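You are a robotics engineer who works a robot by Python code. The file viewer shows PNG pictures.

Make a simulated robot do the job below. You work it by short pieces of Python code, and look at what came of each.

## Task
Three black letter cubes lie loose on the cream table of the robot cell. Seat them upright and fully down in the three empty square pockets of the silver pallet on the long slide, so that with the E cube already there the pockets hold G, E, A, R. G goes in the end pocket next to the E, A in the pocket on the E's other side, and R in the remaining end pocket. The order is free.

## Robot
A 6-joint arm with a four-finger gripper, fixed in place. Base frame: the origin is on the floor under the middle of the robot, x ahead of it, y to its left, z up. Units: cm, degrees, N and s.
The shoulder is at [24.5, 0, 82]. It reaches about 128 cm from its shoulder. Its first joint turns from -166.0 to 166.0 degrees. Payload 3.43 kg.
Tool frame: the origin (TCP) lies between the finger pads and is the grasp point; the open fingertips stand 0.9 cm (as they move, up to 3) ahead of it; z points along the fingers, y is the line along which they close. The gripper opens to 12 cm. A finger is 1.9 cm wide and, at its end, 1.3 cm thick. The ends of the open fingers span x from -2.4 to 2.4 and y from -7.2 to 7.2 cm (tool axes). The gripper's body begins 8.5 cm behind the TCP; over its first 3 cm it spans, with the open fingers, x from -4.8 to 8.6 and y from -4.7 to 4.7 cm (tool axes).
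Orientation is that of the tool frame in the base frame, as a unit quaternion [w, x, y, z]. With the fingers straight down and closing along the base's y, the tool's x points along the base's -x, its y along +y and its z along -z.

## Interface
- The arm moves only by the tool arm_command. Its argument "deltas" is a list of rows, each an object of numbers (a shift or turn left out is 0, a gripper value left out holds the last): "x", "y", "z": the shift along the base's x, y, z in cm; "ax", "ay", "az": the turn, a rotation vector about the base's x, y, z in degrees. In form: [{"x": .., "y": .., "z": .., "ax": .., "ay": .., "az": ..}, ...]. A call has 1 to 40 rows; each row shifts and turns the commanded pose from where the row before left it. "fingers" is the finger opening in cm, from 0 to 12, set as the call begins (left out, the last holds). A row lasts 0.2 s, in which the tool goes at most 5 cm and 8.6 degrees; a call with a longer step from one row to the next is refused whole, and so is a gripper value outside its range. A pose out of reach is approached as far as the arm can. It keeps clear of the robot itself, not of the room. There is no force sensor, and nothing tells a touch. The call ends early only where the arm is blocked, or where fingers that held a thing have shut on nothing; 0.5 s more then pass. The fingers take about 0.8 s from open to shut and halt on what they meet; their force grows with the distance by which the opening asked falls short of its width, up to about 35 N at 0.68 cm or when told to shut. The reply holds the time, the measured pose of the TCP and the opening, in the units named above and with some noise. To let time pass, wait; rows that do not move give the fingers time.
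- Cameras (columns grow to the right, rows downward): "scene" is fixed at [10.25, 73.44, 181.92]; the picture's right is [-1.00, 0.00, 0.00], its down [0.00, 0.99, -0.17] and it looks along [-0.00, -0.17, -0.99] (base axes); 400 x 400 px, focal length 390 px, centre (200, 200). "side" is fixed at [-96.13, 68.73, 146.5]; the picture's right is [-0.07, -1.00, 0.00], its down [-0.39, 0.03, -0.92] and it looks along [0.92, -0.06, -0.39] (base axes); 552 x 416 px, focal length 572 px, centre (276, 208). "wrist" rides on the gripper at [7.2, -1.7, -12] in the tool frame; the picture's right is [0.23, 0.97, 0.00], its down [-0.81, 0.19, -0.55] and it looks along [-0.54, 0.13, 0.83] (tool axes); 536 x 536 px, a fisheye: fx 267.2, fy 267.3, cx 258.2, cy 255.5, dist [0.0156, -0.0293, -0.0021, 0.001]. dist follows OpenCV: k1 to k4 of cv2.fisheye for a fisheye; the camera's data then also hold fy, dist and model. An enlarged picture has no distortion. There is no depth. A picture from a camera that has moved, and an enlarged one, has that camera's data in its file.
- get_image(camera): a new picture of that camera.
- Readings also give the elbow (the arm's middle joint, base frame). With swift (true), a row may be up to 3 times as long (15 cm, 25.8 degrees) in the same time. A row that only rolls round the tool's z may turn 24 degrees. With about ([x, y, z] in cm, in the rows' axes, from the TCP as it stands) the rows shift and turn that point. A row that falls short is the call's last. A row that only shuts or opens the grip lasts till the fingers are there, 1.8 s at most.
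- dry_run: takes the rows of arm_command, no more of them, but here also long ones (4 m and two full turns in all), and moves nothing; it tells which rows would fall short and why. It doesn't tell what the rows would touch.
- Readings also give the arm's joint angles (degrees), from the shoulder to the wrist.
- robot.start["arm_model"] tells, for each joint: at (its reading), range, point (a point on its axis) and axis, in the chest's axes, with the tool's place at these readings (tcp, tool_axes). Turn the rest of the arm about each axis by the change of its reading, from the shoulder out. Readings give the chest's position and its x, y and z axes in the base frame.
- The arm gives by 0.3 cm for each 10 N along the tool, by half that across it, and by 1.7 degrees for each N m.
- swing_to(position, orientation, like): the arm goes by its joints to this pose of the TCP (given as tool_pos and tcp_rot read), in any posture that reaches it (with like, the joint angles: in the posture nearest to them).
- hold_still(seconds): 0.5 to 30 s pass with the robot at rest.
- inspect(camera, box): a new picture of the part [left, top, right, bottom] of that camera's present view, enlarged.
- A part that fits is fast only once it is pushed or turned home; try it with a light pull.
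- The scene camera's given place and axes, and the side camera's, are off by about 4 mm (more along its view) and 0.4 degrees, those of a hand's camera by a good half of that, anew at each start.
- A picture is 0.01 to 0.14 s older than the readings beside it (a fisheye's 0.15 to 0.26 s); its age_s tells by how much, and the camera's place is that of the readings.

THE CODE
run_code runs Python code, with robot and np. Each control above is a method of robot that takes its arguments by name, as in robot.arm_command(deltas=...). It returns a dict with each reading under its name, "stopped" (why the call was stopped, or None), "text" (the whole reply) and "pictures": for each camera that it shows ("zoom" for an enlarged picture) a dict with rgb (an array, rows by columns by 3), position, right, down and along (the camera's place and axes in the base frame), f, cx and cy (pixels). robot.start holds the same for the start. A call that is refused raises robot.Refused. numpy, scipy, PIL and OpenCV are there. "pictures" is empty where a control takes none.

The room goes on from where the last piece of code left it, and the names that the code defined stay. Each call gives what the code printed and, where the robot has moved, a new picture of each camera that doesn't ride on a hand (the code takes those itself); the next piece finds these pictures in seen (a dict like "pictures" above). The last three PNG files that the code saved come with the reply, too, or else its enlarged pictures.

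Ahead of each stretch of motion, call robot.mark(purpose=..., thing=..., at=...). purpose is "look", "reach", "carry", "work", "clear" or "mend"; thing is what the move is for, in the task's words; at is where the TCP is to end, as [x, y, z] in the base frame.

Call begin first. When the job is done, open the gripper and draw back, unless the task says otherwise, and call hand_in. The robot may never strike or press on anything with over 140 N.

Request:
begin()

```text
The code runs in /workdir/runs/start0.
time_s: 0.0
tool_pos: [13.83, 39.21, 114.31]
tcp_rot: [0.0, 0.001, 1.0, 0.0]
width: 11.97
joint angles: [-107.8, -14.1, 0.0, 79.0, -0.7, 90.1, 107.8]
elbow: [28.42, -11.63, 130.21]
chest position: [25.63, 0.05, 81.7]
chest axes: [[0.9999, 0.0, -0.0132], [0.0, 1.0, 0.0], [0.0132, 0.0, 0.9999]]
at 0 s; pictures: scene, side
```

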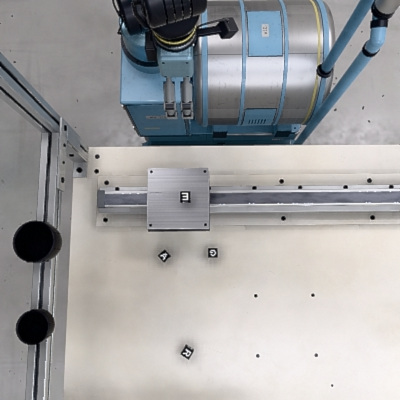

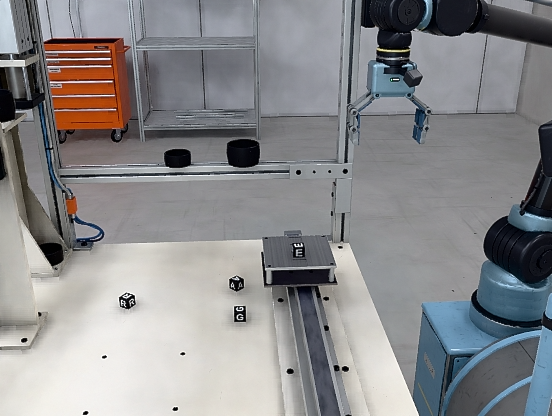

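```python
from PIL import Image
import json
print({k:(v if k!='pictures' else list(v.keys())) for k,v in robot.start.items()})
for k,p in robot.start['pictures'].items():
    print(k,{a:b for a,b in p.items() if a!='rgb'})
z1=robot.inspect(camera='scene',box=[140,160,220,240])['pictures']['zoom']
z2=robot.inspect(camera='scene',box=[150,220,230,300])['pictures']['zoom']
z3=robot.inspect(camera='side',box=[255,215,345,305])['pictures']['zoom']
for z in (z1,z2,z3): print(z['rgb'].shape,{a:b for a,b in z.items() if a!='rgb'})
```

```text
{'stopped': None, 'text': 'time_s: 0.0\ntool_pos: [13.83, 39.21, 114.31]\ntcp_rot: [0.0, 0.001, 1.0, 0.0]\nwidth: 11.97\njoint angles: [-107.8, -14.1, 0.0, 79.0, -0.7, 90.1, 107.8]\nelbow: [28.42, -11.63, 130.21]\nchest position: [25.63, 0.05, 81.7]\nchest axes: [[0.9999, 0.0, -0.0132], [0.0, 1.0, 0.0], [0.0132, 0.0, 0.9999]]', 'time_s': 0.0, 'tool_pos': [13.83, 39.21, 114.31], 'tcp_rot': [0.0, 0.001, 1.0, 0.0], 'width': 11.97, 'joint angles': [-107.8, -14.1, 0.0, 79.0, -0.7, 90.1, 107.8], 'elbow': [28.42, -11.63, 130.21], 'chest position': [25.63, 0.05, 81.7], 'chest axes': [[0.9999, 0.0, -0.0132], [0.0, 1.0, 0.0], [0.0132, 0.0, 0.9999]], 'pictures': ['scene', 'wrist', 'side'], 'arm_model': {'at': [-107.78, -14.13, 0.0, 78.95, -0.69, 90.12, 107.78], 'range': [[-164.0, 164.0], [-52.0, 84.0], [0.0, 0.0], [28.0, 167.0], [-164.0, 164.0], [-115.0, 115.0], [-172.0, 172.0]], 'point': [[-0.87, 0.0, -15.66], [-1.08, 0.0, 0.34], [-0.16, -3.48, 14.85], [1.99, -11.59, 48.7], [-11.36, 29.7, 56.99], [-14.41, 39.22, 56.95], [-14.25, 39.23, 50.45]], 'axis': [[0.0132, 0.0, -0.9999], [0.0, 0.0, 0.0], [0.0, 0.0, 0.0], [0.0, 0.0, 0.0], [-0.3054, 0.9522, -0.004], [-0.9519, -0.3054, -0.0247], [0.0254, 0.0017, -0.9997]], 'slides': [False, False, False, False, False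, False, False], 'tcp': [-13.8, 39.26, 32.66], 'tool_axes': [[-0.9997, 0.0, -0.0254], [0.0, 1.0, 0.0017], [0.0254, 0.0017, -0.9997]]}}
scene {'position': array([ 10.25,  73.44, 181.92]), 'right': array([-1.    ,  0.0048,  0.    ]), 'down': array([ 0.0048,  0.9859, -0.1671]), 'along': array([-8.000e-04, -1.671e-01, -9.859e-01]), 'f': 390.0, 'cx': 200.0, 'cy': 200.0, 'age_s': 0.035}
wrist {'position': array([  6.47,  37.47, 126.22]), 'right': array([-0.2308,  0.973 ,  0.0027]), 'down': array([0.812 , 0.1911, 0.5515]), 'along': array([ 0.536 ,  0.1295, -0.8342]), 'f': 267.2, 'cx': 258.2, 'cy': 255.5, 'fy': 267.3, 'dist': array([ 0.0156, -0.0293, -0.0021,  0.001 ]), 'model': 'fisheye', 'age_s': 0.198}
side {'position': array([-96.13,  68.73, 146.5 ]), 'right': array([-0.0673, -0.9977,  0.    ]), 'down': array([-0.3898,  0.0263, -0.9205]), 'along': array([ 0.9184, -0.062 , -0.3907]), 'f': 571.5, 'cx': 276.0, 'cy': 208.0, 'age_s': 0.023}
(400, 400, 3) {'position': array([ 10.25,  73.44, 181.92]), 'right': array([-1.    ,  0.0048,  0.    ]), 'down': array([ 0.0048,  0.9859, -0.1671]), 'along': array([-8.000e-04, -1.671e-01, -9.859e-01]), 'f': 1949.9, 'cx': 300.0, 'cy': 200.0, 'age_s': 0.035}
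(400, 400, 3) {'position': array([ 10.25,  73.44, 181.92]), 'right': array([-1.    ,  0.0048,  0.    ]), 'down': array([ 0.0048,  0.9859, -0.1671]), 'along': array([-8.000e-04, -1.671e-01, -9.859e-01]), 'f': 1949.9, 'cx': 250.0, 'cy': -100.0, 'age_s': 0.035}
(416, 552, 3) {'position': array([-96.13,  68.73, 146.5 ]), 'right': array([-0.0673, -0.9977,  0.    ]), 'down': array([-0.3898,  0.0263, -0.9205]), 'along': array([ 0.9184, -0.062 , -0.3907]), 'f': 2641.5, 'cx': 165.1, 'cy': -32.4, 'age_s': 0.023}
at 0 s; pictures: 002_zoom.png, 003_zoom.png, 004_zoom.png
```

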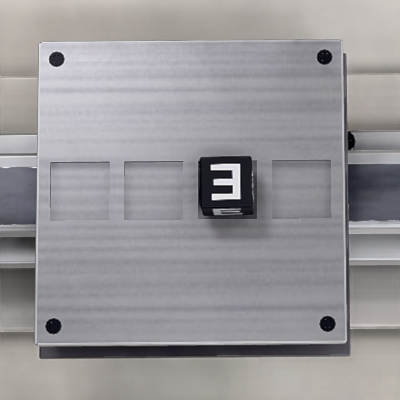

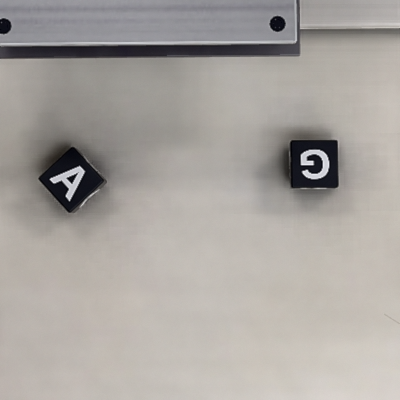

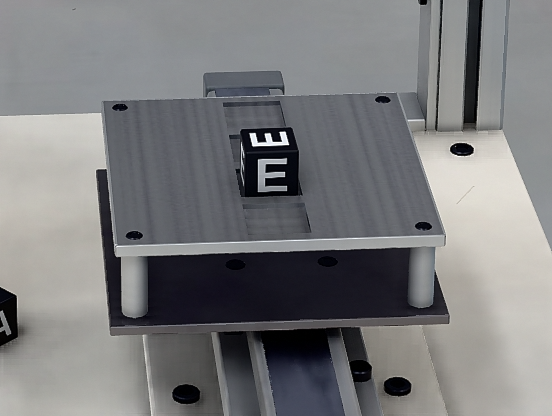

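```python
def zoom(cam,c,h,name=None):
    if cam=='side': box=[c[0]-h*552/416,c[1]-h,c[0]+h*552/416,c[1]+h]
    else: box=[c[0]-h,c[1]-h,c[0]+h,c[1]+h]
    z=robot.inspect(camera=cam,box=[int(round(b)) for b in box])['pictures']['zoom']
    return z
Z={}
for n,c in dict(E=(185,197),G=(213,253),A=(164,256),R=(187,352)).items():
    Z['sc'+n]=zoom('scene',c,20)
for n,c in dict(E=(299,250),G=(239,313),A=(236,283),R=(127,300)).items():
    Z['sd'+n]=zoom('side',c,20)
def up(a,s): return np.array(Image.fromarray(a).resize((int(a.shape[1]*s),int(a.shape[0]*s)),Image.BICUBIC))
Image.fromarray(np.vstack([np.hstack([Z['sc'+n]['rgb'] for n in 'EG']),np.hstack([Z['sc'+n]['rgb'] for n in 'AR'])])).save('a.png')
Image.fromarray(np.vstack([np.hstack([Z['sd'+n]['rgb'] for n in 'EG']),np.hstack([Z['sd'+n]['rgb'] for n in 'AR'])])).save('b.png')
w=robot.get_image(camera='wrist')['pictures']['wrist']
Image.fromarray(up(w['rgb'],2)).save('c.png')
for k,z in Z.items(): print(k,z['rgb'].shape,z['f'],z['cx'],z['cy'])
```

```text
scE (400, 400, 3) 3899.9 350.0 230.0
scG (400, 400, 3) 3899.9 70.0 -330.0
scA (400, 400, 3) 3899.9 560.0 -360.0
scR (400, 400, 3) 3899.9 330.0 -1320.0
sdE (416, 552, 3) 5841.7 40.9 -221.3
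sdG (416, 552, 3) 5841.7 654.2 -865.3
sdA (416, 552, 3) 5841.7 684.9 -558.7
sdR (416, 552, 3) 5841.7 1799.1 -732.4
at 0 s; pictures: a.png, b.png, c.png
```

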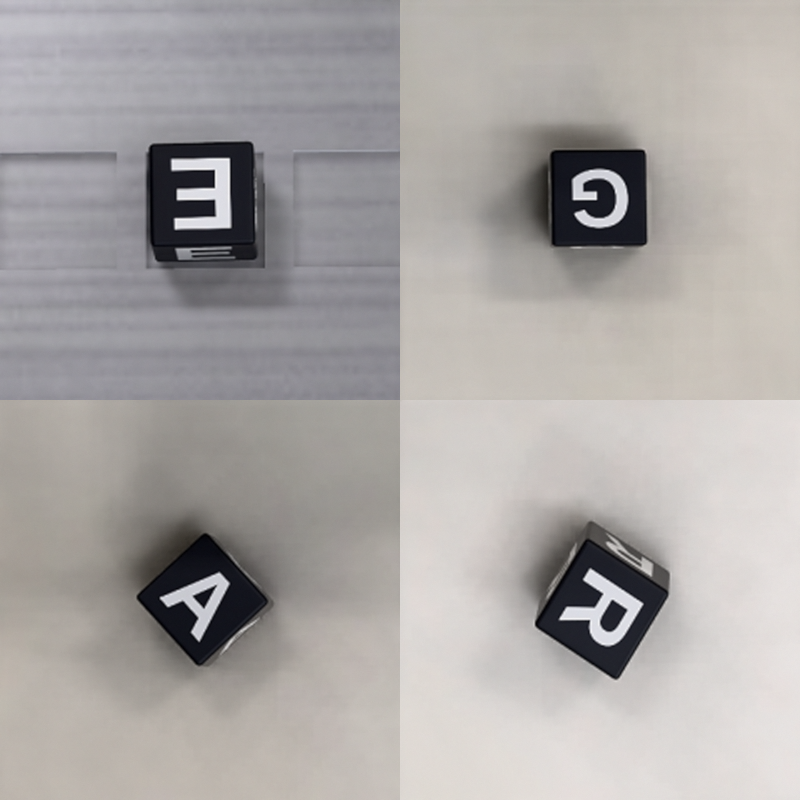

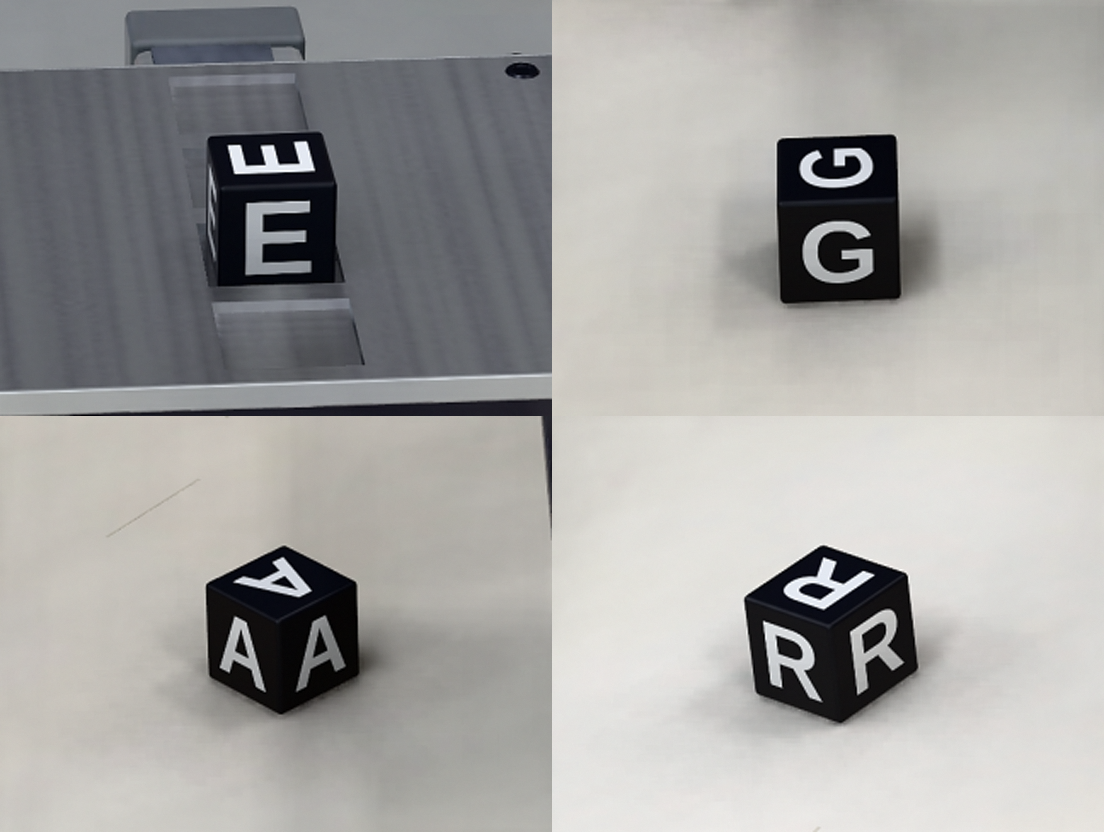

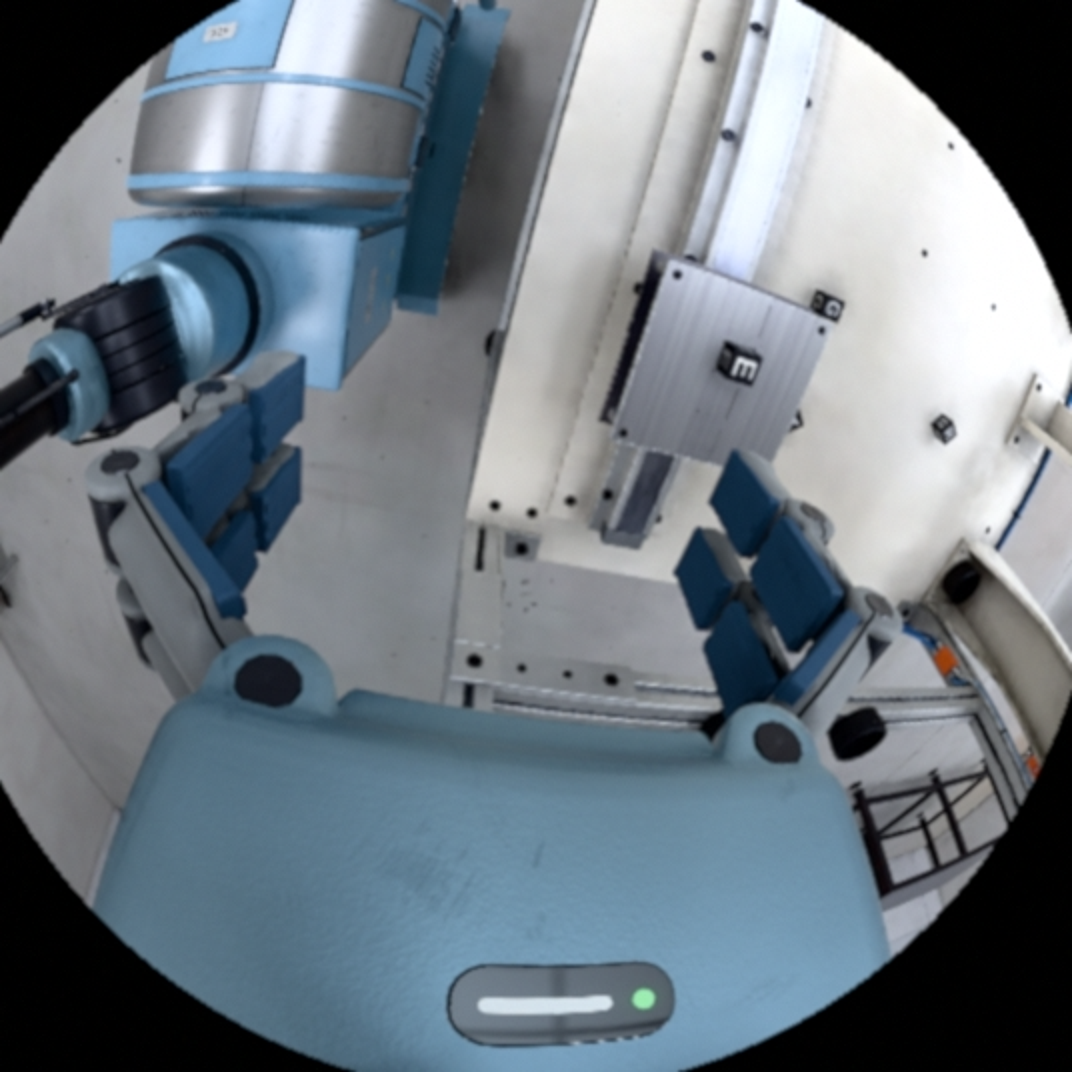

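```python
def ray(c,u,v):
    d=c['along']+c['right']*(u-c['cx'])/c['f']+c['down']*(v-c['cy'])/c['f']
    return np.array(c['position'],float),d/np.linalg.norm(d)
def proj(c,P):
    d=np.atleast_2d(P)-c['position']
    z=d@c['along']
    return np.c_[c['cx']+c['f']*(d@c['right'])/z,c['cy']+c['f']*(d@c['down'])/z]
def tri(rays):
    A=np.zeros((3,3));b=np.zeros(3)
    for o,d in rays:
        M=np.eye(3)-np.outer(d,d);A+=M;b+=M@o
    P=np.linalg.solve(A,b)
    return P,[round(float(np.linalg.norm(np.cross(P-o,d))),2) for o,d in rays]
def onz(c,u,v,z):
    o,d=ray(c,u,v);return o+d*(z-o[2])/d[2]
np.set_printoptions(precision=2,suppress=True)
pairs={'E':[((148,142),(323,131)),((253,141),(336,182)),((254,245),(219,185)),((150,246),(207,135))],
'G':[((150,150),(344,134)),((246,149),(347,198)),((247,246),(226,202)),((152,246),(226,138))],
'A':[((206,132),(357,167)),((270,202),(279,204)),((200,266),(206,168)),((135,196),(283,128))],
'R':[((188,139),(355,156)),((269,190),(278,210)),((217,280),(192,180)),((135,226),(271,128))]}
for n,ps in pairs.items():
    Ps=[]
    for a,b in ps:
        P,e=tri([ray(Z['sc'+n],*a),ray(Z['sd'+n],*b)]);Ps.append(P);print(n,P,e)
    Ps=np.array(Ps);print('  ctr',Ps.mean(0),np.linalg.norm(Ps-np.roll(Ps,1,0),axis=1))
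W0=robot.inspect(camera='wrist',box=[295,110,425,240])['pictures']['zoom']
print(W0['rgb'].shape,{a:b for a,b in W0.items() if a!='rgb'})
W0r=robot.inspect(camera='wrist',box=[442,185,502,245])['pictures']['zoom']
Image.fromarray(up(W0['rgb'],2)).save('a.png');Image.fromarray(up(W0r['rgb'],1)).save('b.png')
```

```text
E [14.96 55.52 90.85] [0.33, 0.33]
E [12.46 55.53 90.9 ] [0.32, 0.32]
E [12.44 58.01 90.93] [0.35, 0.35]
E [14.91 58.02 90.87] [0.34, 0.34]
  ctr [13.69 56.77 90.88] [2.5  2.5  2.49 2.46]
G [ 8.15 68.49 79.65] [0.31, 0.31]
G [ 5.65 68.48 79.71] [0.31, 0.31]
G [ 5.66 70.96 79.72] [0.33, 0.33]
G [ 8.12 70.96 79.68] [0.32, 0.32]
  ctr [ 6.9  69.72 79.69] [2.47 2.5  2.49 2.46]
A [19.46 68.71 79.67] [0.34, 0.34]
A [17.77 70.5  79.77] [0.37, 0.37]
A [19.58 72.14 79.71] [0.36, 0.36]
A [21.28 70.37 79.71] [0.33, 0.33]
  ctr [19.52 70.43 79.71] [2.46 2.46 2.44 2.46]
R [13.92 92.75 79.85] [0.31, 0.31]
R [11.9  94.01 79.82] [0.28, 0.28]
R [13.2  96.08 79.84] [0.32, 0.32]
R [15.24 94.78 79.84] [0.34, 0.34]
  ctr [13.57 94.4  79.84] [2.42 2.38 2.45 2.42]
(536, 536, 3) {'position': array([  6.47,  37.47, 126.22]), 'right': array([-0.23,  0.97,  0.  ]), 'down': array([0.81, 0.19, 0.55]), 'along': array([ 0.54,  0.13, -0.83]), 'f': 779.6, 'cx': -108.1, 'cy': 571.4, 'age_s': 0.198}
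at 0 s; pictures: a.png, b.png
```

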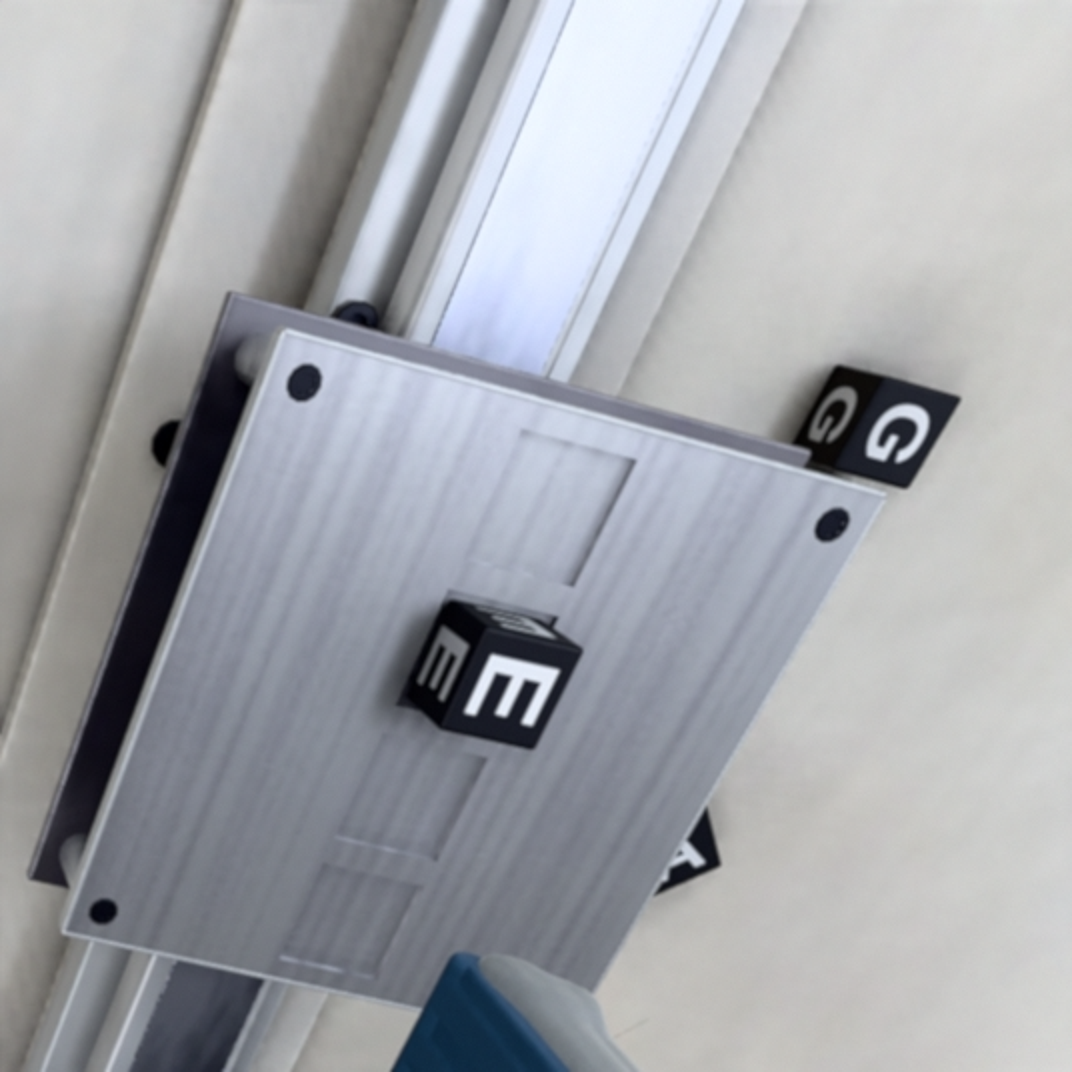

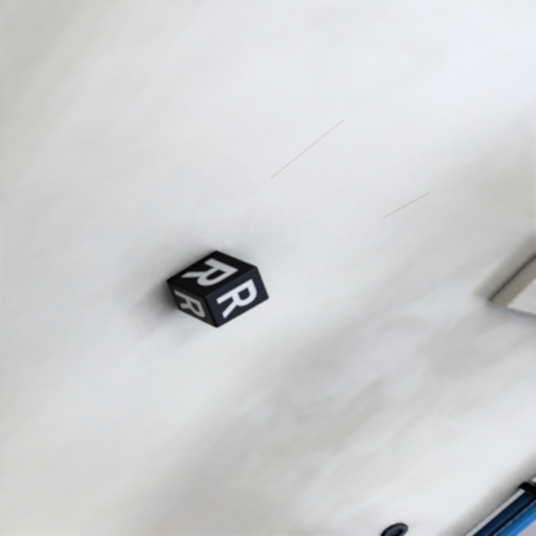

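```python
import cv2
from scipy.spatial.transform import Rotation as Rot
from scipy.optimize import least_squares
from scipy import ndimage as ndi
scr=[((56.5,58.5),(382.5,99.5)),((324,57),(423,226)),((327.5,324),(134,235)),((53.5,326),(120,107))]
for a,b in scr: print('screw',*tri([ray(z1,*a),ray(z3,*b)]))
cor=[((39,41),(397,92)),((342,39),(445,235)),((346,342),(114,246)),((35,343),(103,100))]
for a,b in cor: print('corner',*tri([ray(z1,*a),ray(z3,*b)]))
for u in (50,109,124,183,197,257,272,331): print(onz(z1,u,161,88.7),onz(z1,u,219,88.7))
g1=robot.inspect(camera='side',box=[325,50,455,150])['pictures']['zoom']
g2=robot.inspect(camera='scene',box=[130,35,230,135])['pictures']['zoom']
Image.fromarray(up(g1['rgb'],2)).save('a.png');Image.fromarray(up(g2['rgb'],2)).save('b.png')
zp=robot.inspect(camera='scene',box=[145,165,211,231])['pictures']['zoom']
Image.fromarray(up(zp['rgb'],2.5)).save('c.png')
print(proj(g1,np.array([[13.83,39.21,114.31],[13.83,45.21,113.41],[13.83,33.21,113.41]]))*2)
```

```text
screw [22.1  50.17 88.64] [0.34, 0.34]
screw [ 8.95 50.18 88.61] [0.32, 0.32]
screw [ 8.89 63.36 88.7 ] [0.32, 0.32]
screw [22.03 63.36 88.72] [0.36, 0.36]
corner [22.98 49.29 88.61] [0.33, 0.33]
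corner [ 8.05 49.29 88.61] [0.29, 0.29]
corner [ 8.01 64.27 88.67] [0.27, 0.27]
corner [22.9  64.17 88.72] [0.36, 0.36]
[22.33 55.66 88.7 ] [22.28 58.51 88.7 ]
[19.46 55.67 88.7 ] [19.43 58.53 88.7 ]
[18.73 55.67 88.7 ] [18.7  58.53 88.7 ]
[15.86 55.69 88.7 ] [15.84 58.55 88.7 ]
[15.18 55.69 88.7 ] [15.17 58.55 88.7 ]
[12.26 55.71 88.7 ] [12.26 58.56 88.7 ]
[11.53 55.71 88.7 ] [11.53 58.57 88.7 ]
[ 8.66 55.72 88.7 ] [ 8.68 58.58 88.7 ]
[[512.2  737.43]
 [265.67 777.97]
 [751.65 768.49]]
at 0 s; pictures: a.png, b.png, c.png
```

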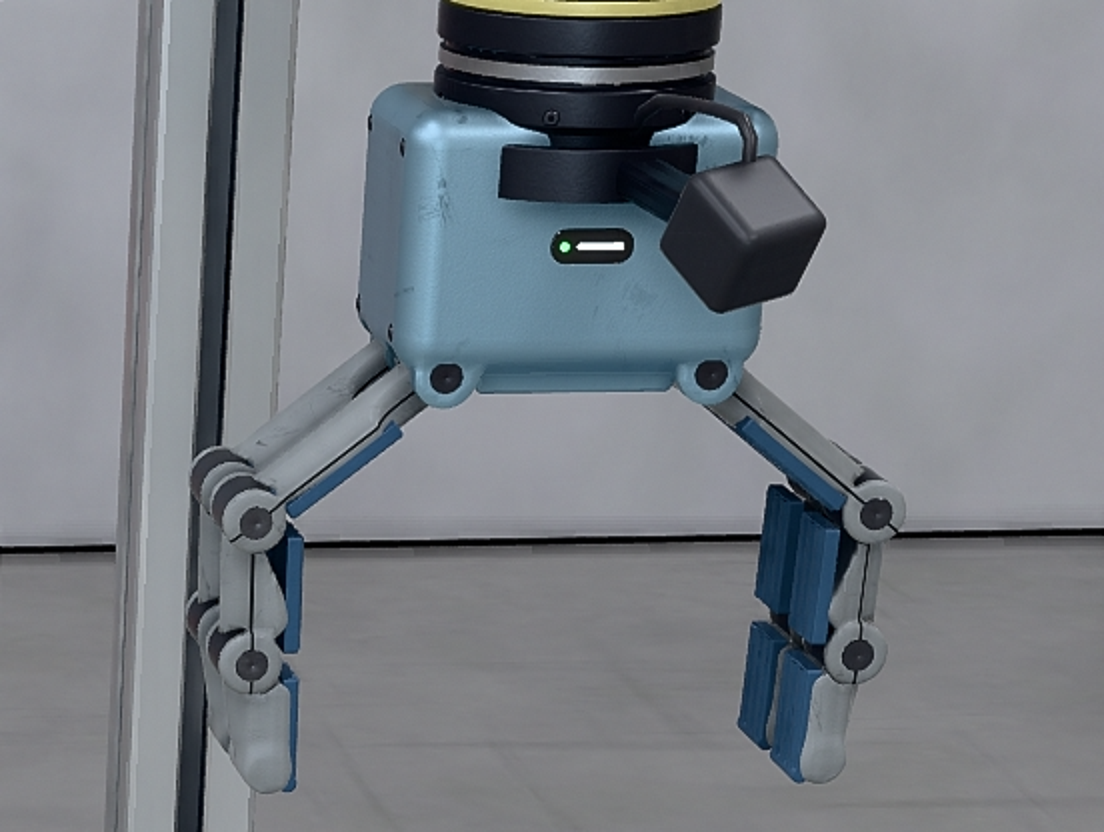

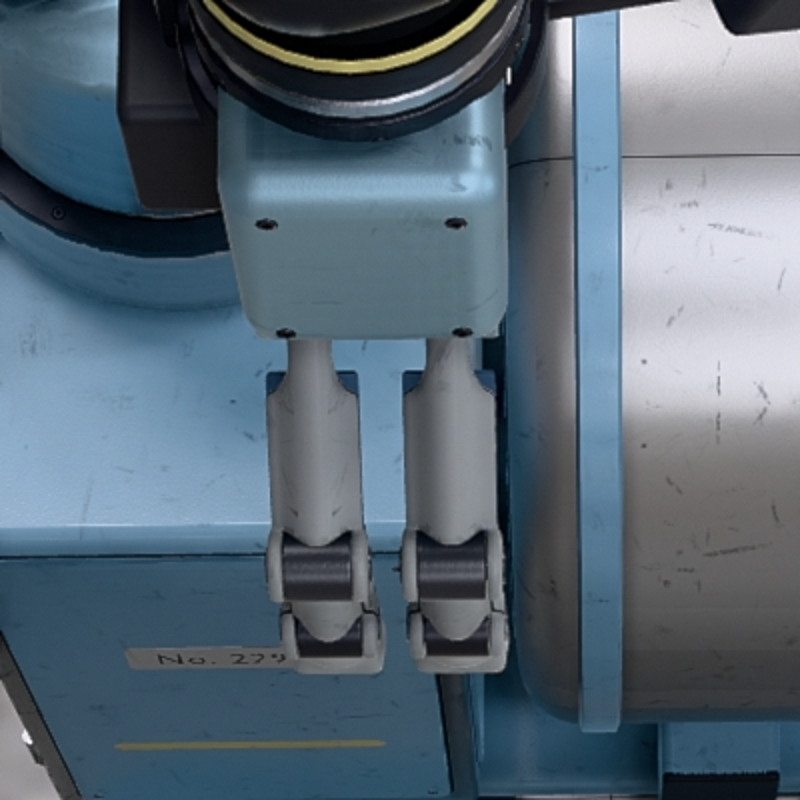

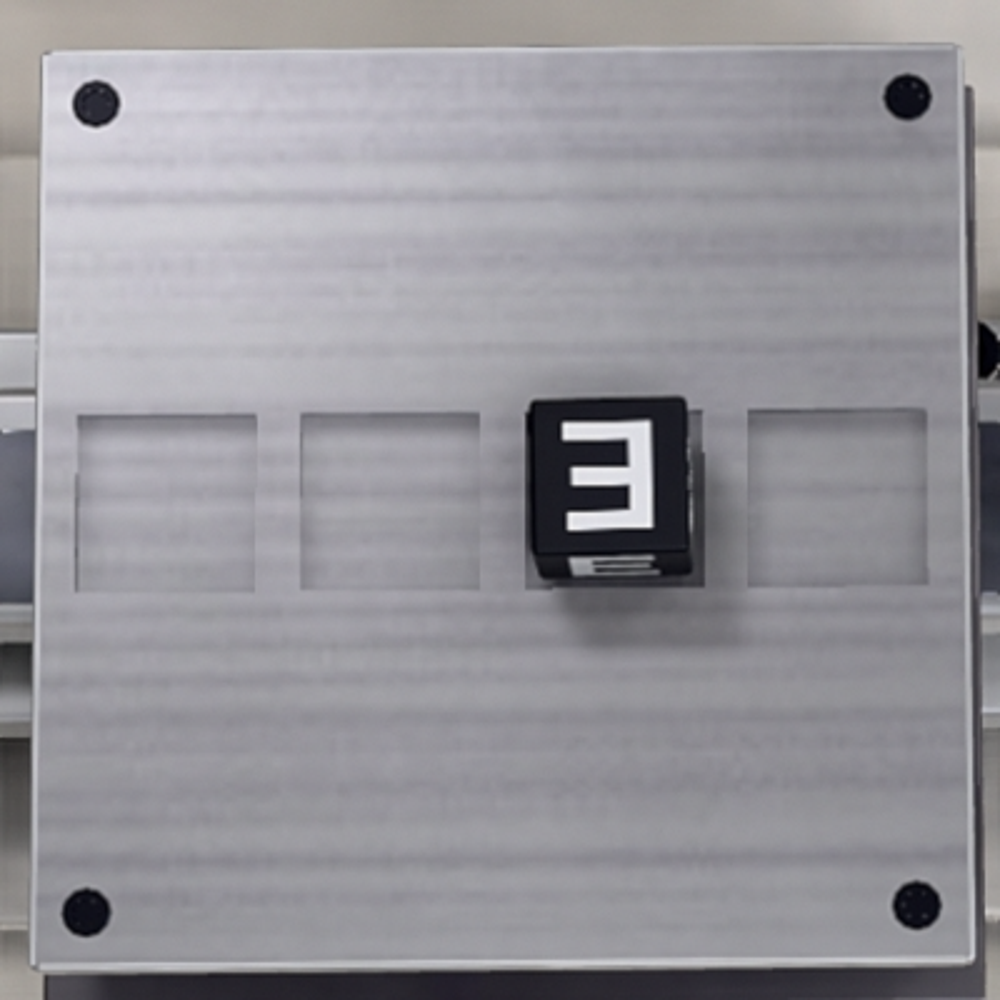

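```python
CORR={'scene':np.zeros(6),'side':np.zeros(6),'wrist':np.zeros(6)}
def corr(c,kind,d=None):
    d=CORR[kind] if d is None else d
    R=np.c_[c['right'],c['down'],c['along']]
    U,_,Vt=np.linalg.svd(R);R=U@Vt
    R2=R@Rot.from_rotvec(np.radians(d[3:])).as_matrix()
    o=dict(c);o['position']=np.array(c['position'])+R@d[:3];o['right'],o['down'],o['along']=R2.T
    return o
def rect(c,P,ex,ey,h,n=200,hy=None):
    hy=h if hy is None else hy
    s=2*h/n;m=int(round(2*hy/s))
    a=(np.arange(n)+.5)*s-h;b=hy-(np.arange(m)+.5)*s
    A,B=np.meshgrid(a,b)
    Q=np.array(P)+A[...,None]*np.array(ex)+B[...,None]*np.array(ey)
    uv=proj(c,Q.reshape(-1,3)).reshape(m,n,2)-.5
    im=cv2.remap(c['rgb'],uv[...,0].astype('f4'),uv[...,1].astype('f4'),cv2.INTER_CUBIC)
    return im,Q
EX,EY,EZ=np.eye(3)
def blob(c,P,white,h,ex=EX,ey=EY):
    P=np.array(P,float)
    for it in range(2):
        im,Q=rect(c,P,ex,ey,h,200);g=im.mean(2)
        ctr=g[50:150,50:150]
        if white: lo,hi=np.percentile(ctr,10),np.percentile(ctr,92)
        else: lo,hi=np.percentile(g,5),np.percentile(g,60)
        m=g>(lo+hi)/2 if white else g<(lo+hi)/2
        if not white: m=ndi.binary_fill_holes(m)
        L,n=ndi.label(m);best=None
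        for i in range(1,n+1):
            k=L==i
            if k[0].any() or k[-1].any() or k[:,0].any() or k[:,-1].any(): continue
            if best is None or k.sum()>best.sum(): best=k
        if best is None: return None,0,im
        P=Q[best].mean(0)
    return proj(c,P)[0],best.sum()*(2*h/200)**2,im
PT={'s0':[22.1,50.17,88.64],'s1':[8.95,50.18,88.61],'s2':[8.89,63.36,88.7],'s3':[22.03,63.36,88.72],
'E':[13.69,56.77,90.88],'G':[6.9,69.72,79.69],'A':[19.52,70.43,79.71],'R':[13.57,94.4,79.84]}
PT={k:np.array(v) for k,v in PT.items()}
OBS=[];TH=[]
def add(c,kind,name,stop=0,uv0=None,sig=0.6):
    cc=corr(c,kind);P=PT[name]
    if uv0 is not None: P=onz(cc,*uv0,P[2])
    wh=name[0] in 'GEAR'
    uv,ar,im=blob(cc,P,wh,1.6 if wh else .85)
    TH.append(im)
    if uv is None: print('none',kind,name);return
    print(kind,name,uv,'area %.3f'%ar,onz(cc,*uv,P[2]))
    OBS.append(dict(c=c,kind=kind,name=name,uv=uv,stop=stop,sig=sig))
for s in ('s0','s1','s2','s3'): add(zp,'scene',s);add(z3,'side',s)
for n in 'GEAR': add(Z['sc'+n],'scene',n);add(Z['sd'+n],'side',n)
for s,uv in dict(s0=(103,911),s1=(304,382),s2=(831,524),E=(515,690),G=(898,432)).items(): add(W0,'wrist',s,0,np.array(uv)/2)
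add(W0r,'wrist','R',0,(237,297))
def sheet(ims,name,k=6):
    ims=list(ims)
    while len(ims)%k: ims.append(np.zeros_like(ims[0]))
    Image.fromarray(np.vstack([np.hstack(ims[i:i+k]) for i in range(0,len(ims),k)])).save(name)
sheet(TH,'a.png');TH.clear()
STOPC={}
def BA(verbose=True):
    names=list(PT);stops=sorted({o['stop'] for o in OBS if o['kind']=='wrist'})
    def un(x):
        C={'scene':x[:6],'side':x[6:12],'wrist':x[12:18]}
        P={n:x[18+3*i:21+3*i] for i,n in enumerate(names)}
        k=18+3*len(names);S={s:x[k+6*i:k+6*i+6] for i,s in enumerate(stops)}
        return C,P,S
    def res(x):
        C,P,S=un(x);r=[]
        for o in OBS:
            d=C[o['kind']]+(S[o['stop']] if o['kind']=='wrist' else 0)
            r+=list((proj(corr(o['c'],None,d),P[o['name']])[0]-o['uv'])/o['sig'])
        for k in ('scene','side'): r+=list(C[k]/[.3,.3,.6,.3,.3,.3])
        r+=list(C['wrist']/[.17,.17,.3,.17,.17,.17])
        for s in stops: r+=list(S[s]/[.025,.025,.025,.06,.06,.06])
        for a,b in (('s0','s1'),('s1','s2'),('s2','s3'),('G','A'),('G','R')): r.append((P[a][2]-P[b][2])/.01)
        return np.array(r)
    x0=np.r_[CORR['scene'],CORR['side'],CORR['wrist'],np.concatenate([PT[n] for n in names]),np.zeros(6*len(stops))]
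    s=least_squares(res,x0,loss='soft_l1',f_scale=2)
    C,P,S=un(s.x);sd=np.sqrt(np.diag(np.linalg.pinv(s.jac.T@s.jac)));Cs,Ps,_=un(sd)
    CORR.update(C);PT.update(P);STOPC.update(S)
    if verbose:
        for k in C: print(k,C[k],'+-',Cs[k])
        for n in names: print(n,P[n],'+-',Ps[n])
        for k in S: print('stop',k,S[k])
        r=res(s.x)[:2*len(OBS)].reshape(-1,2);print('rms',np.sqrt((r**2).mean()),[(o['kind'],o['name'],o['stop'],q) for o,q in zip(OBS,r) if np.abs(q).max()>2])
BA()
```

```text
scene s0 [38.48 41.59] area 0.456 [22.09 50.56 88.64]
side s0 [382.85  99.6 ] area 0.464 [22.24 49.8  88.64]
scene s1 [363.06  38.91] area 0.450 [ 8.93 50.51 88.61]
side s1 [423.5  226.04] area 0.452 [ 9.08 49.82 88.61]
scene s2 [366.77 362.21] area 0.450 [ 8.88 63.67 88.7 ]
side s2 [134.38 235.34] area 0.451 [ 8.92 63.03 88.7 ]
scene s3 [ 34.55 365.14] area 0.452 [22.02 63.73 88.72]
side s3 [120.1  107.36] area 0.458 [22.08 63.   88.72]
scene G [200.67 197.44] area 1.110 [ 6.84 70.03 79.69]
side G [285.43 168.34] area 1.124 [ 6.9  69.41 79.69]
scene E [206.84 193.27] area 1.438 [13.57 57.11 90.88]
side E [271.97 160.54] area 1.467 [13.7  56.43 90.88]
scene A [200.06 200.64] area 1.109 [19.58 70.83 79.71]
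side A [279.52 164.6 ] area 1.124 [19.65 70.12 79.71]
scene R [205.02 210.03] area 1.377 [13.46 94.75 79.84]
side R [272.99 169.78] area 1.389 [13.43 94.09 79.84]
wrist s0 [ 51.64 455.85] area 0.406 [21.59 49.81 88.64]
wrist s1 [152.1  191.54] area 0.425 [ 8.63 49.79 88.61]
wrist s2 [416.01 262.6 ] area 0.415 [ 8.58 62.75 88.7 ]
wrist E [257.03 343.18] area 1.546 [13.23 56.28 90.88]
wrist G [449.13 216.58] area 1.236 [ 6.53 69.17 79.69]
wrist R [238.66 297.07] area 1.482 [13.1  93.49 79.84]
scene [-0.09 -0.23  0.16  0.09  0.14  0.13] +- [0.24 0.24 0.33 0.14 0.17 0.13]
side [ 0.15  0.3  -0.2  -0.1  -0.17 -0.05] +- [0.24 0.25 0.5  0.09 0.12 0.07]
wrist [ 0.11  0.08 -0.11 -0.11 -0.13  0.03] +- [0.16 0.16 0.25 0.14 0.11 0.12]
s0 [21.96 50.05 88.2 ] +- [0.26 0.18 0.32]
s1 [ 8.76 50.04 88.2 ] +- [0.23 0.17 0.32]
s2 [ 8.75 63.24 88.2 ] +- [0.23 0.19 0.32]
s3 [21.94 63.25 88.2 ] +- [0.26 0.2  0.32]
E [13.44 56.65 90.44] +- [0.24 0.18 0.31]
G [ 6.69 69.63 79.18] +- [0.24 0.21 0.36]
A [19.48 70.38 79.17] +- [0.27 0.22 0.36]
R [13.41 94.44 79.18] +- [0.27 0.31 0.36]
stop 0 [ 0.    0.   -0.   -0.01 -0.01  0.  ]
rms 0.20817063168298958 []
at 0 s; pictures: a.png
```

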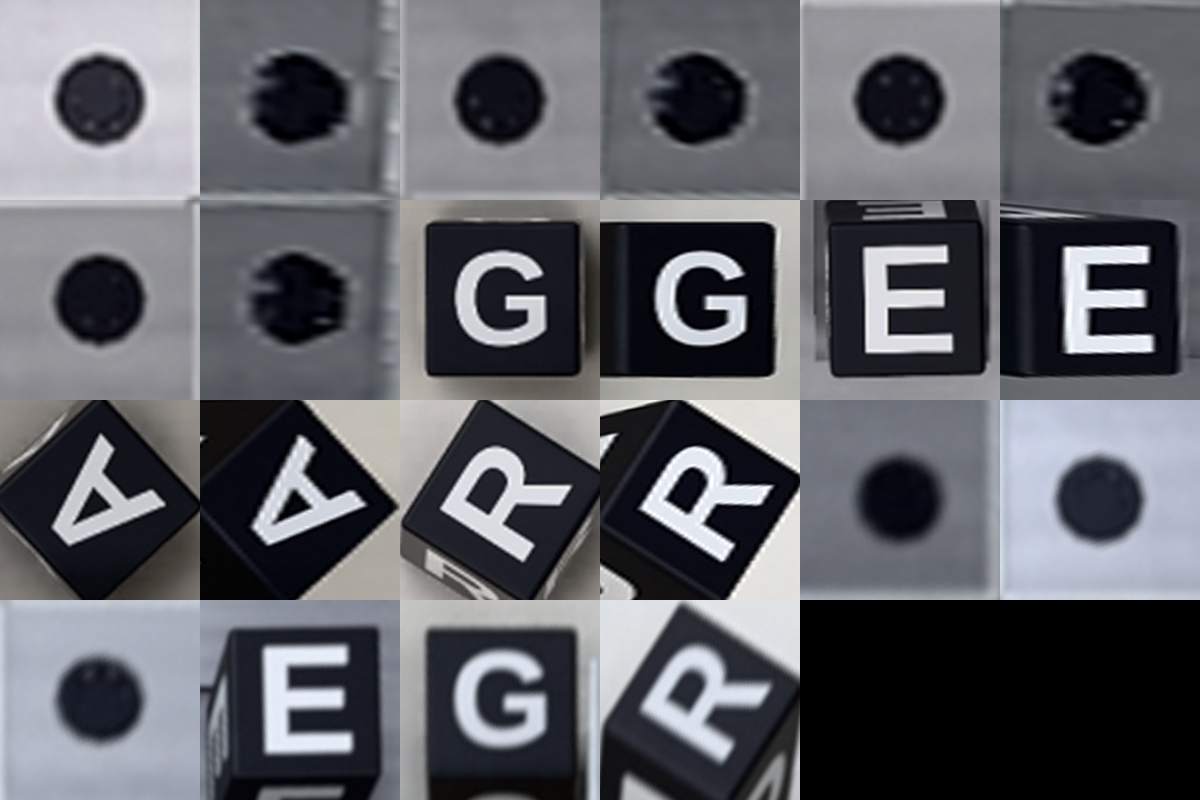

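```python
from scipy.special import comb
ST=dict(robot.start)
CMD=dict(p=np.array(ST['tool_pos'],float),yaw=0.0)
def Rq(q): return Rot.from_quat([q[1],q[2],q[3],q[0]]).as_matrix()
R0=np.diag([-1.,1,-1])
def show(r):
    global ST;ST=r
    print('t',r['time_s'],'pos',r['tool_pos'],'rotvec',np.degrees(Rot.from_matrix(Rq(r['tcp_rot'])@R0.T).as_rotvec()),'w',r['width'],'stopped',r['stopped'],'cmd',CMD, r['joint angles'])
def plan(ctrl,yaw=None,v=4.0,w=7.5,yw=(0,1),nmin=2):
    C=np.array([CMD['p']]+[list(c) for c in ctrl],float);k=len(C)-1
    t=np.linspace(0,1,800);B=sum(comb(k,i)*((1-t)**(k-i)*t**i)[:,None]*C[i] for i in range(k+1))
    L=np.r_[0,np.cumsum(np.linalg.norm(np.diff(B,axis=0),axis=1))]+t*1e-9
    dy=0 if yaw is None else yaw-CMD['yaw']
    def prof(u,a=.25):
        u=np.clip(u,0,1);vm=1/(1-a)
        return np.where(u<a,vm*u*u/(2*a),np.where(u>1-a,1-vm*(1-u)**2/(2*a),vm*(u-a/2)))
    for n in range(nmin,41):
        u=np.linspace(0,1,n+1);s=prof(u)*L[-1]
        P=np.c_[[np.interp(s,L,B[:,j]) for j in range(3)]].T
        Y=CMD['yaw']+dy*prof((u-yw[0])/(yw[1]-yw[0]),.15)
        if np.linalg.norm(np.diff(P,axis=0),axis=1).max()<=v and np.abs(np.diff(Y)).max()<=w: break
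    rows=[dict(x=float(d[0]),y=float(d[1]),z=float(d[2]),az=float(a)) for d,a in zip(np.diff(P,axis=0),np.diff(Y))]
    return rows,P,Y
def go(pl,fingers=None):
    rows,P,Y=pl
    r=robot.arm_command(deltas=rows,**({} if fingers is None else dict(fingers=fingers)))
    CMD['p']=P[-1].copy();CMD['yaw']=float(Y[-1]);show(r);return r
pl=plan([(9,60,111),(6.45,69.65,106),(6.45,69.65,98)])
print(pl[1]);d=robot.dry_run(deltas=pl[0]);print(d['text'])
robot.mark(purpose='reach',thing='G cube',at=[6.45,69.65,80.4])
r=go(pl,4.4);print(r['pictures'].keys())
w=robot.get_image(camera='wrist')['pictures']['wrist']
Image.fromarray(up(w['rgb'],2)).save('a.png')
```

```text
[[ 13.83  39.21 114.31]
 [ 13.7   39.78 114.22]
 [ 13.3   41.51 113.93]
 [ 12.62  44.37 113.41]
 [ 11.76  48.04 112.65]
 [ 10.88  51.71 111.77]
 [ 10.01  55.34 110.72]
 [  9.15  58.91 109.44]
 [  8.3   62.34 107.85]
 [  7.51  65.52 105.79]
 [  6.85  68.11 103.04]
 [  6.53  69.35 100.36]
 [  6.45  69.63  98.6 ]
 [  6.45  69.65  98.  ]]
every row is in reach
t 3.7 pos [6.08, 69.78, 98.28] rotvec [ 0.11  0.11 -0.11] w 4.45 stopped None cmd {'p': array([ 6.45, 69.65, 98.  ]), 'yaw': 0.0} [-106.0, 22.1, 0.0, 97.3, -0.6, 90.0, 106.0]
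dict_keys([])
at 4 s; pictures: scene, side, a.png
```

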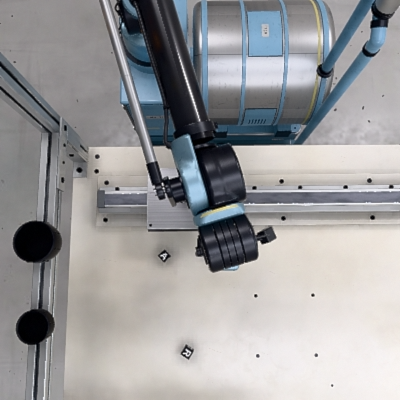

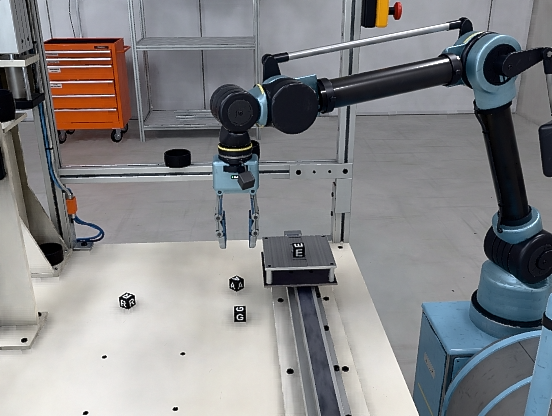

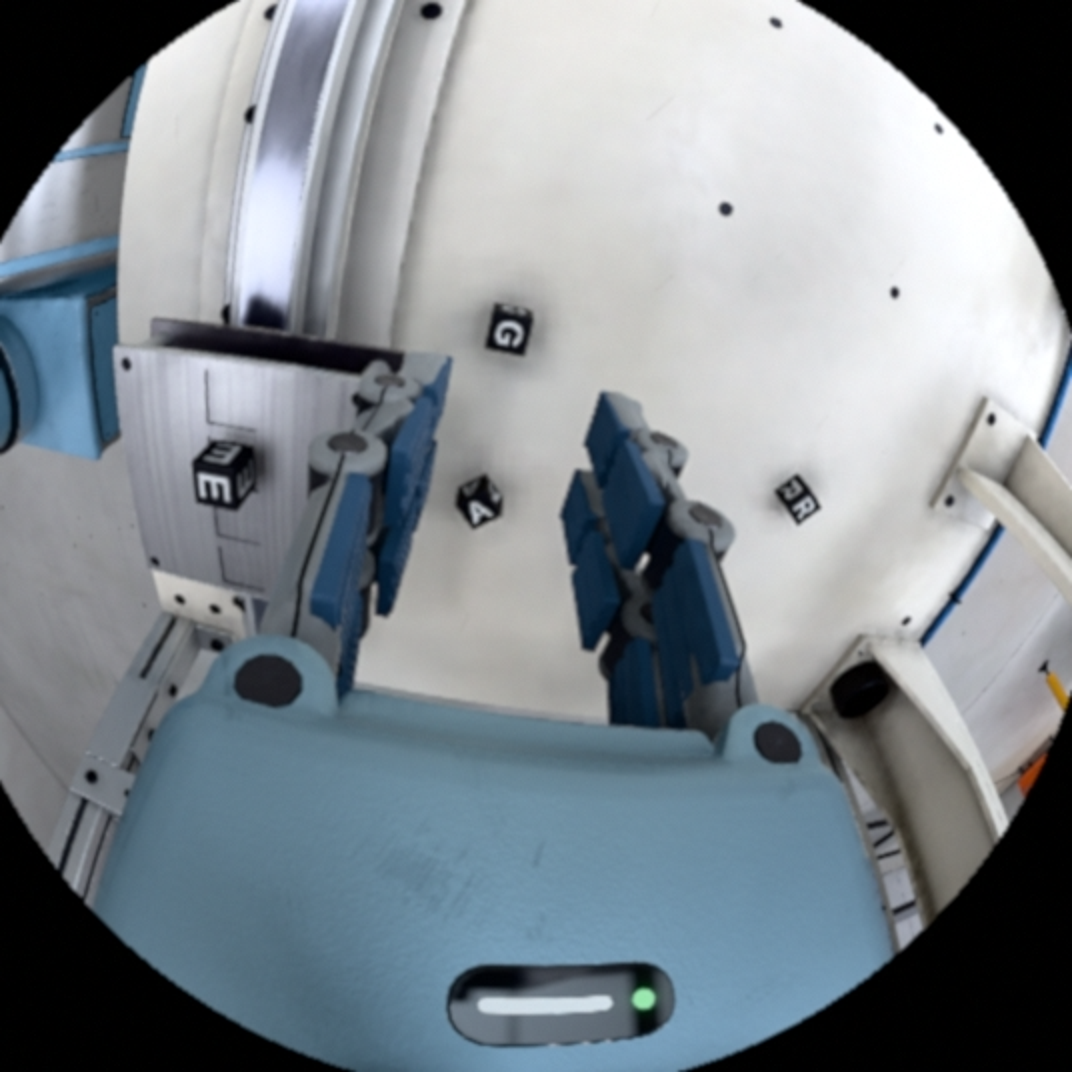

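```python
def fish(c,P):
    d=np.atleast_2d(P)-c['position'];X=np.c_[d@c['right'],d@c['down'],d@c['along']]
    r=np.hypot(X[:,0],X[:,1]);th=np.arctan2(r,X[:,2]);k=c['dist']
    td=th*(1+k[0]*th**2+k[1]*th**4+k[2]*th**6+k[3]*th**8)
    return np.c_[c['cx']+c['f']*td*X[:,0]/r,c['cy']+c['fy']*td*X[:,1]/r]
def wz(w,P,h=35):
    u,v=fish(w,P)[0]
    b=[int(round(x)) for x in (max(0,u-h),max(0,v-h),min(536,u+h),min(536,v+h))]
    return robot.inspect(camera='wrist',box=b)['pictures']['zoom']
for i in range(3):
    rr=robot.get_image(camera='wrist');w=rr['pictures']['wrist'];print(rr['text'][:200].replace('\n',' | '),w['position'],w['along']*100)
V1={n:wz(w,PT[n]) for n in ('G','A','R','E','s0','s1')}
for n,c in V1.items(): print(c['position'],c['f']);add(c,'wrist',n,1)
sheet(TH,'a.png');TH.clear();BA()
g3=robot.inspect(camera='side',box=[170,155,303,255])['pictures']['zoom']
Image.fromarray(up(g3['rgb'],2)).save('b.png')
```

```text
taken [ -1.21  68.04 110.19] [ 53.46  13.05 -83.5 ]
taken [ -1.21  68.04 110.19] [ 53.46  13.05 -83.5 ]
taken [ -1.21  68.04 110.19] [ 53.46  13.05 -83.5 ]
[ -1.21  68.04 110.19] 1805.6
wrist G [266.93 274.31] area 1.154 [ 6.71 69.66 79.18]
[ -1.21  68.04 110.19] 1999.5
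wrist A [275.84 260.76] area 1.149 [19.52 70.44 79.17]
[ -1.21  68.04 110.19] 1467.1
wrist R [244.6  260.07] area 1.465 [13.4  94.52 79.18]
[ -1.21  68.04 110.19] 1386.1
wrist E [304.71 274.74] area 1.490 [13.51 56.66 90.44]
[ -1.21  68.04 110.19] 1130.6
wrist s0 [314.58 250.4 ] area 0.454 [22.07 50.06 88.2 ]
[ -1.21  68.04 110.19] 872.2
wrist s1 [324.84 302.26] area 0.460 [ 8.82 50.02 88.2 ]
scene [-0.13 -0.23  0.07  0.07  0.16  0.14] +- [0.23 0.22 0.24 0.12 0.14 0.09]
side [ 0.16  0.28 -0.29 -0.1  -0.19 -0.03] +- [0.22 0.22 0.27 0.08 0.1  0.06]
wrist [ 0.11  0.07 -0.09 -0.12 -0.11  0.1 ] +- [0.16 0.15 0.24 0.09 0.07 0.09]
s0 [21.97 50.09 88.2 ] +- [0.21 0.17 0.22]
s1 [ 8.76 50.07 88.2 ] +- [0.2  0.16 0.22]
s2 [ 8.75 63.28 88.2 ] +- [0.2  0.16 0.22]
s3 [21.96 63.3  88.2 ] +- [0.2  0.17 0.22]
E [13.45 56.69 90.44] +- [0.2  0.16 0.22]
G [ 6.7  69.68 79.18] +- [0.2  0.17 0.23]
A [19.49 70.44 79.18] +- [0.21 0.17 0.23]
R [13.43 94.52 79.18] +- [0.21 0.19 0.23]
stop 0 [ 0.01  0.01 -0.   -0.01  0.   -0.02]
stop 1 [-0.   -0.    0.    0.   -0.02  0.04]
rms 0.23866441196479962 []
at 4 s; pictures: a.png, b.png
```

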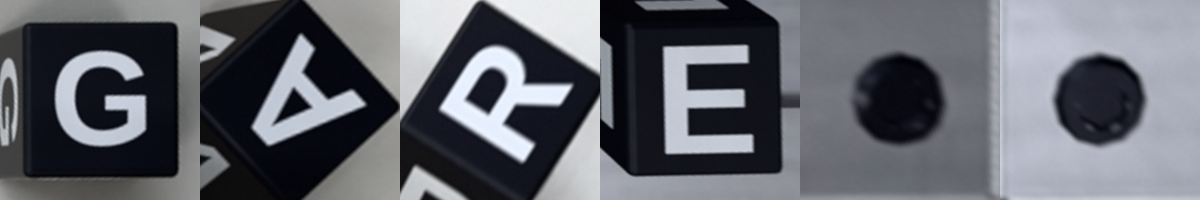

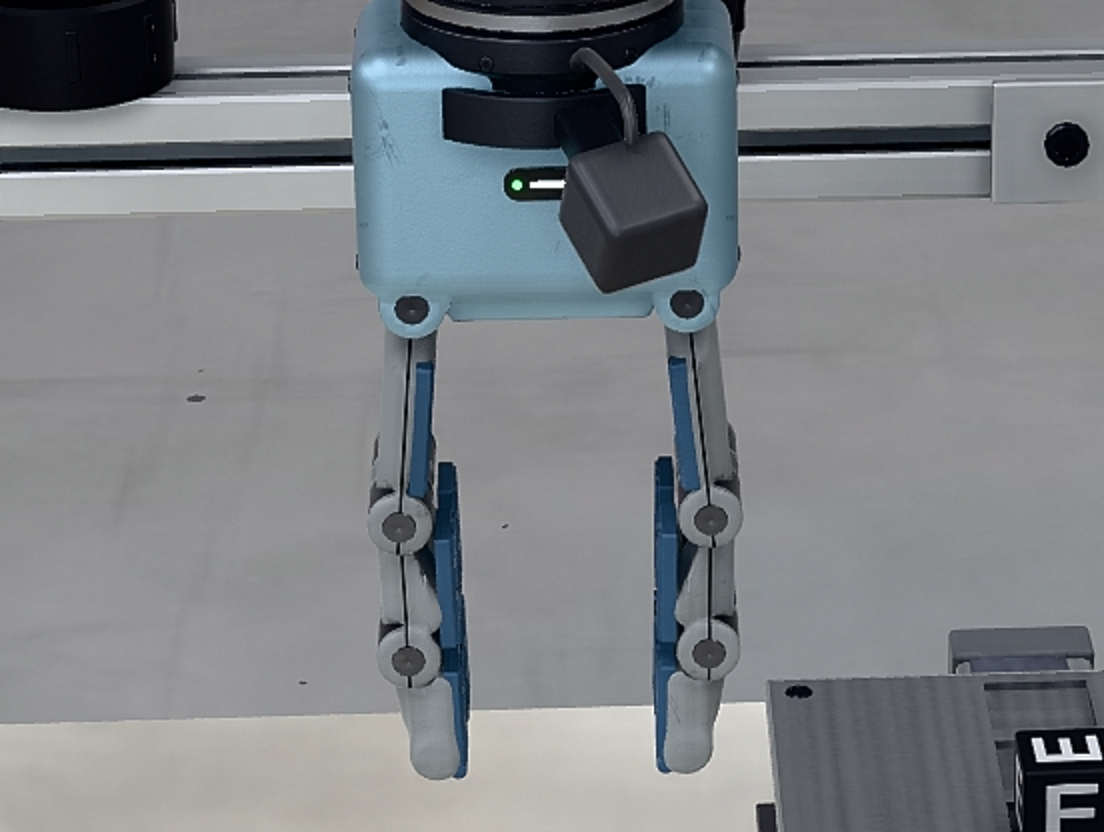

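```python
f1=robot.inspect(camera='wrist',box=[180,160,320,300])['pictures']['zoom']
Image.fromarray(up(f1['rgb'],2)).save('a.png')
g4=robot.inspect(camera='side',box=[204,205,270,255])['pictures']['zoom']
Image.fromarray(up(g4['rgb'],2)).save('b.png')
def tool_of(c):
    # tool pose implied by a wrist picture's nominal camera data
    Rc=np.c_[c['right'],c['down'],c['along']];Rt=Rc@RTC.T
    return c['position']-Rt@PTC,Rt
w0=robot.start['pictures']['wrist'];Rt=Rq(robot.start['tcp_rot'])
RTC=Rt.T@np.c_[w0['right'],w0['down'],w0['along']];PTC=Rt.T@(w0['position']-robot.start['tool_pos'])
print(RTC*100,PTC)
Rt=Rq(ST['tcp_rot']);print(Rt.T@np.c_[w['right'],w['down'],w['along']]*100,Rt.T@(w['position']-ST['tool_pos']))
print(rr.keys())
```

```text
[[ 23.27 -81.16 -53.57]
 [ 97.25  19.27  13.06]
 [ -0.27 -55.15  83.42]] [  7.36  -1.75 -11.91]
[[ 23.4  -81.11 -53.6 ]
 [ 97.21  19.47  12.99]
 [ -0.09 -55.15  83.42]] [  7.31  -1.73 -11.9 ]
dict_keys(['stopped', 'text', 'taken', 'pictures'])
at 4 s; pictures: a.png, b.png
```

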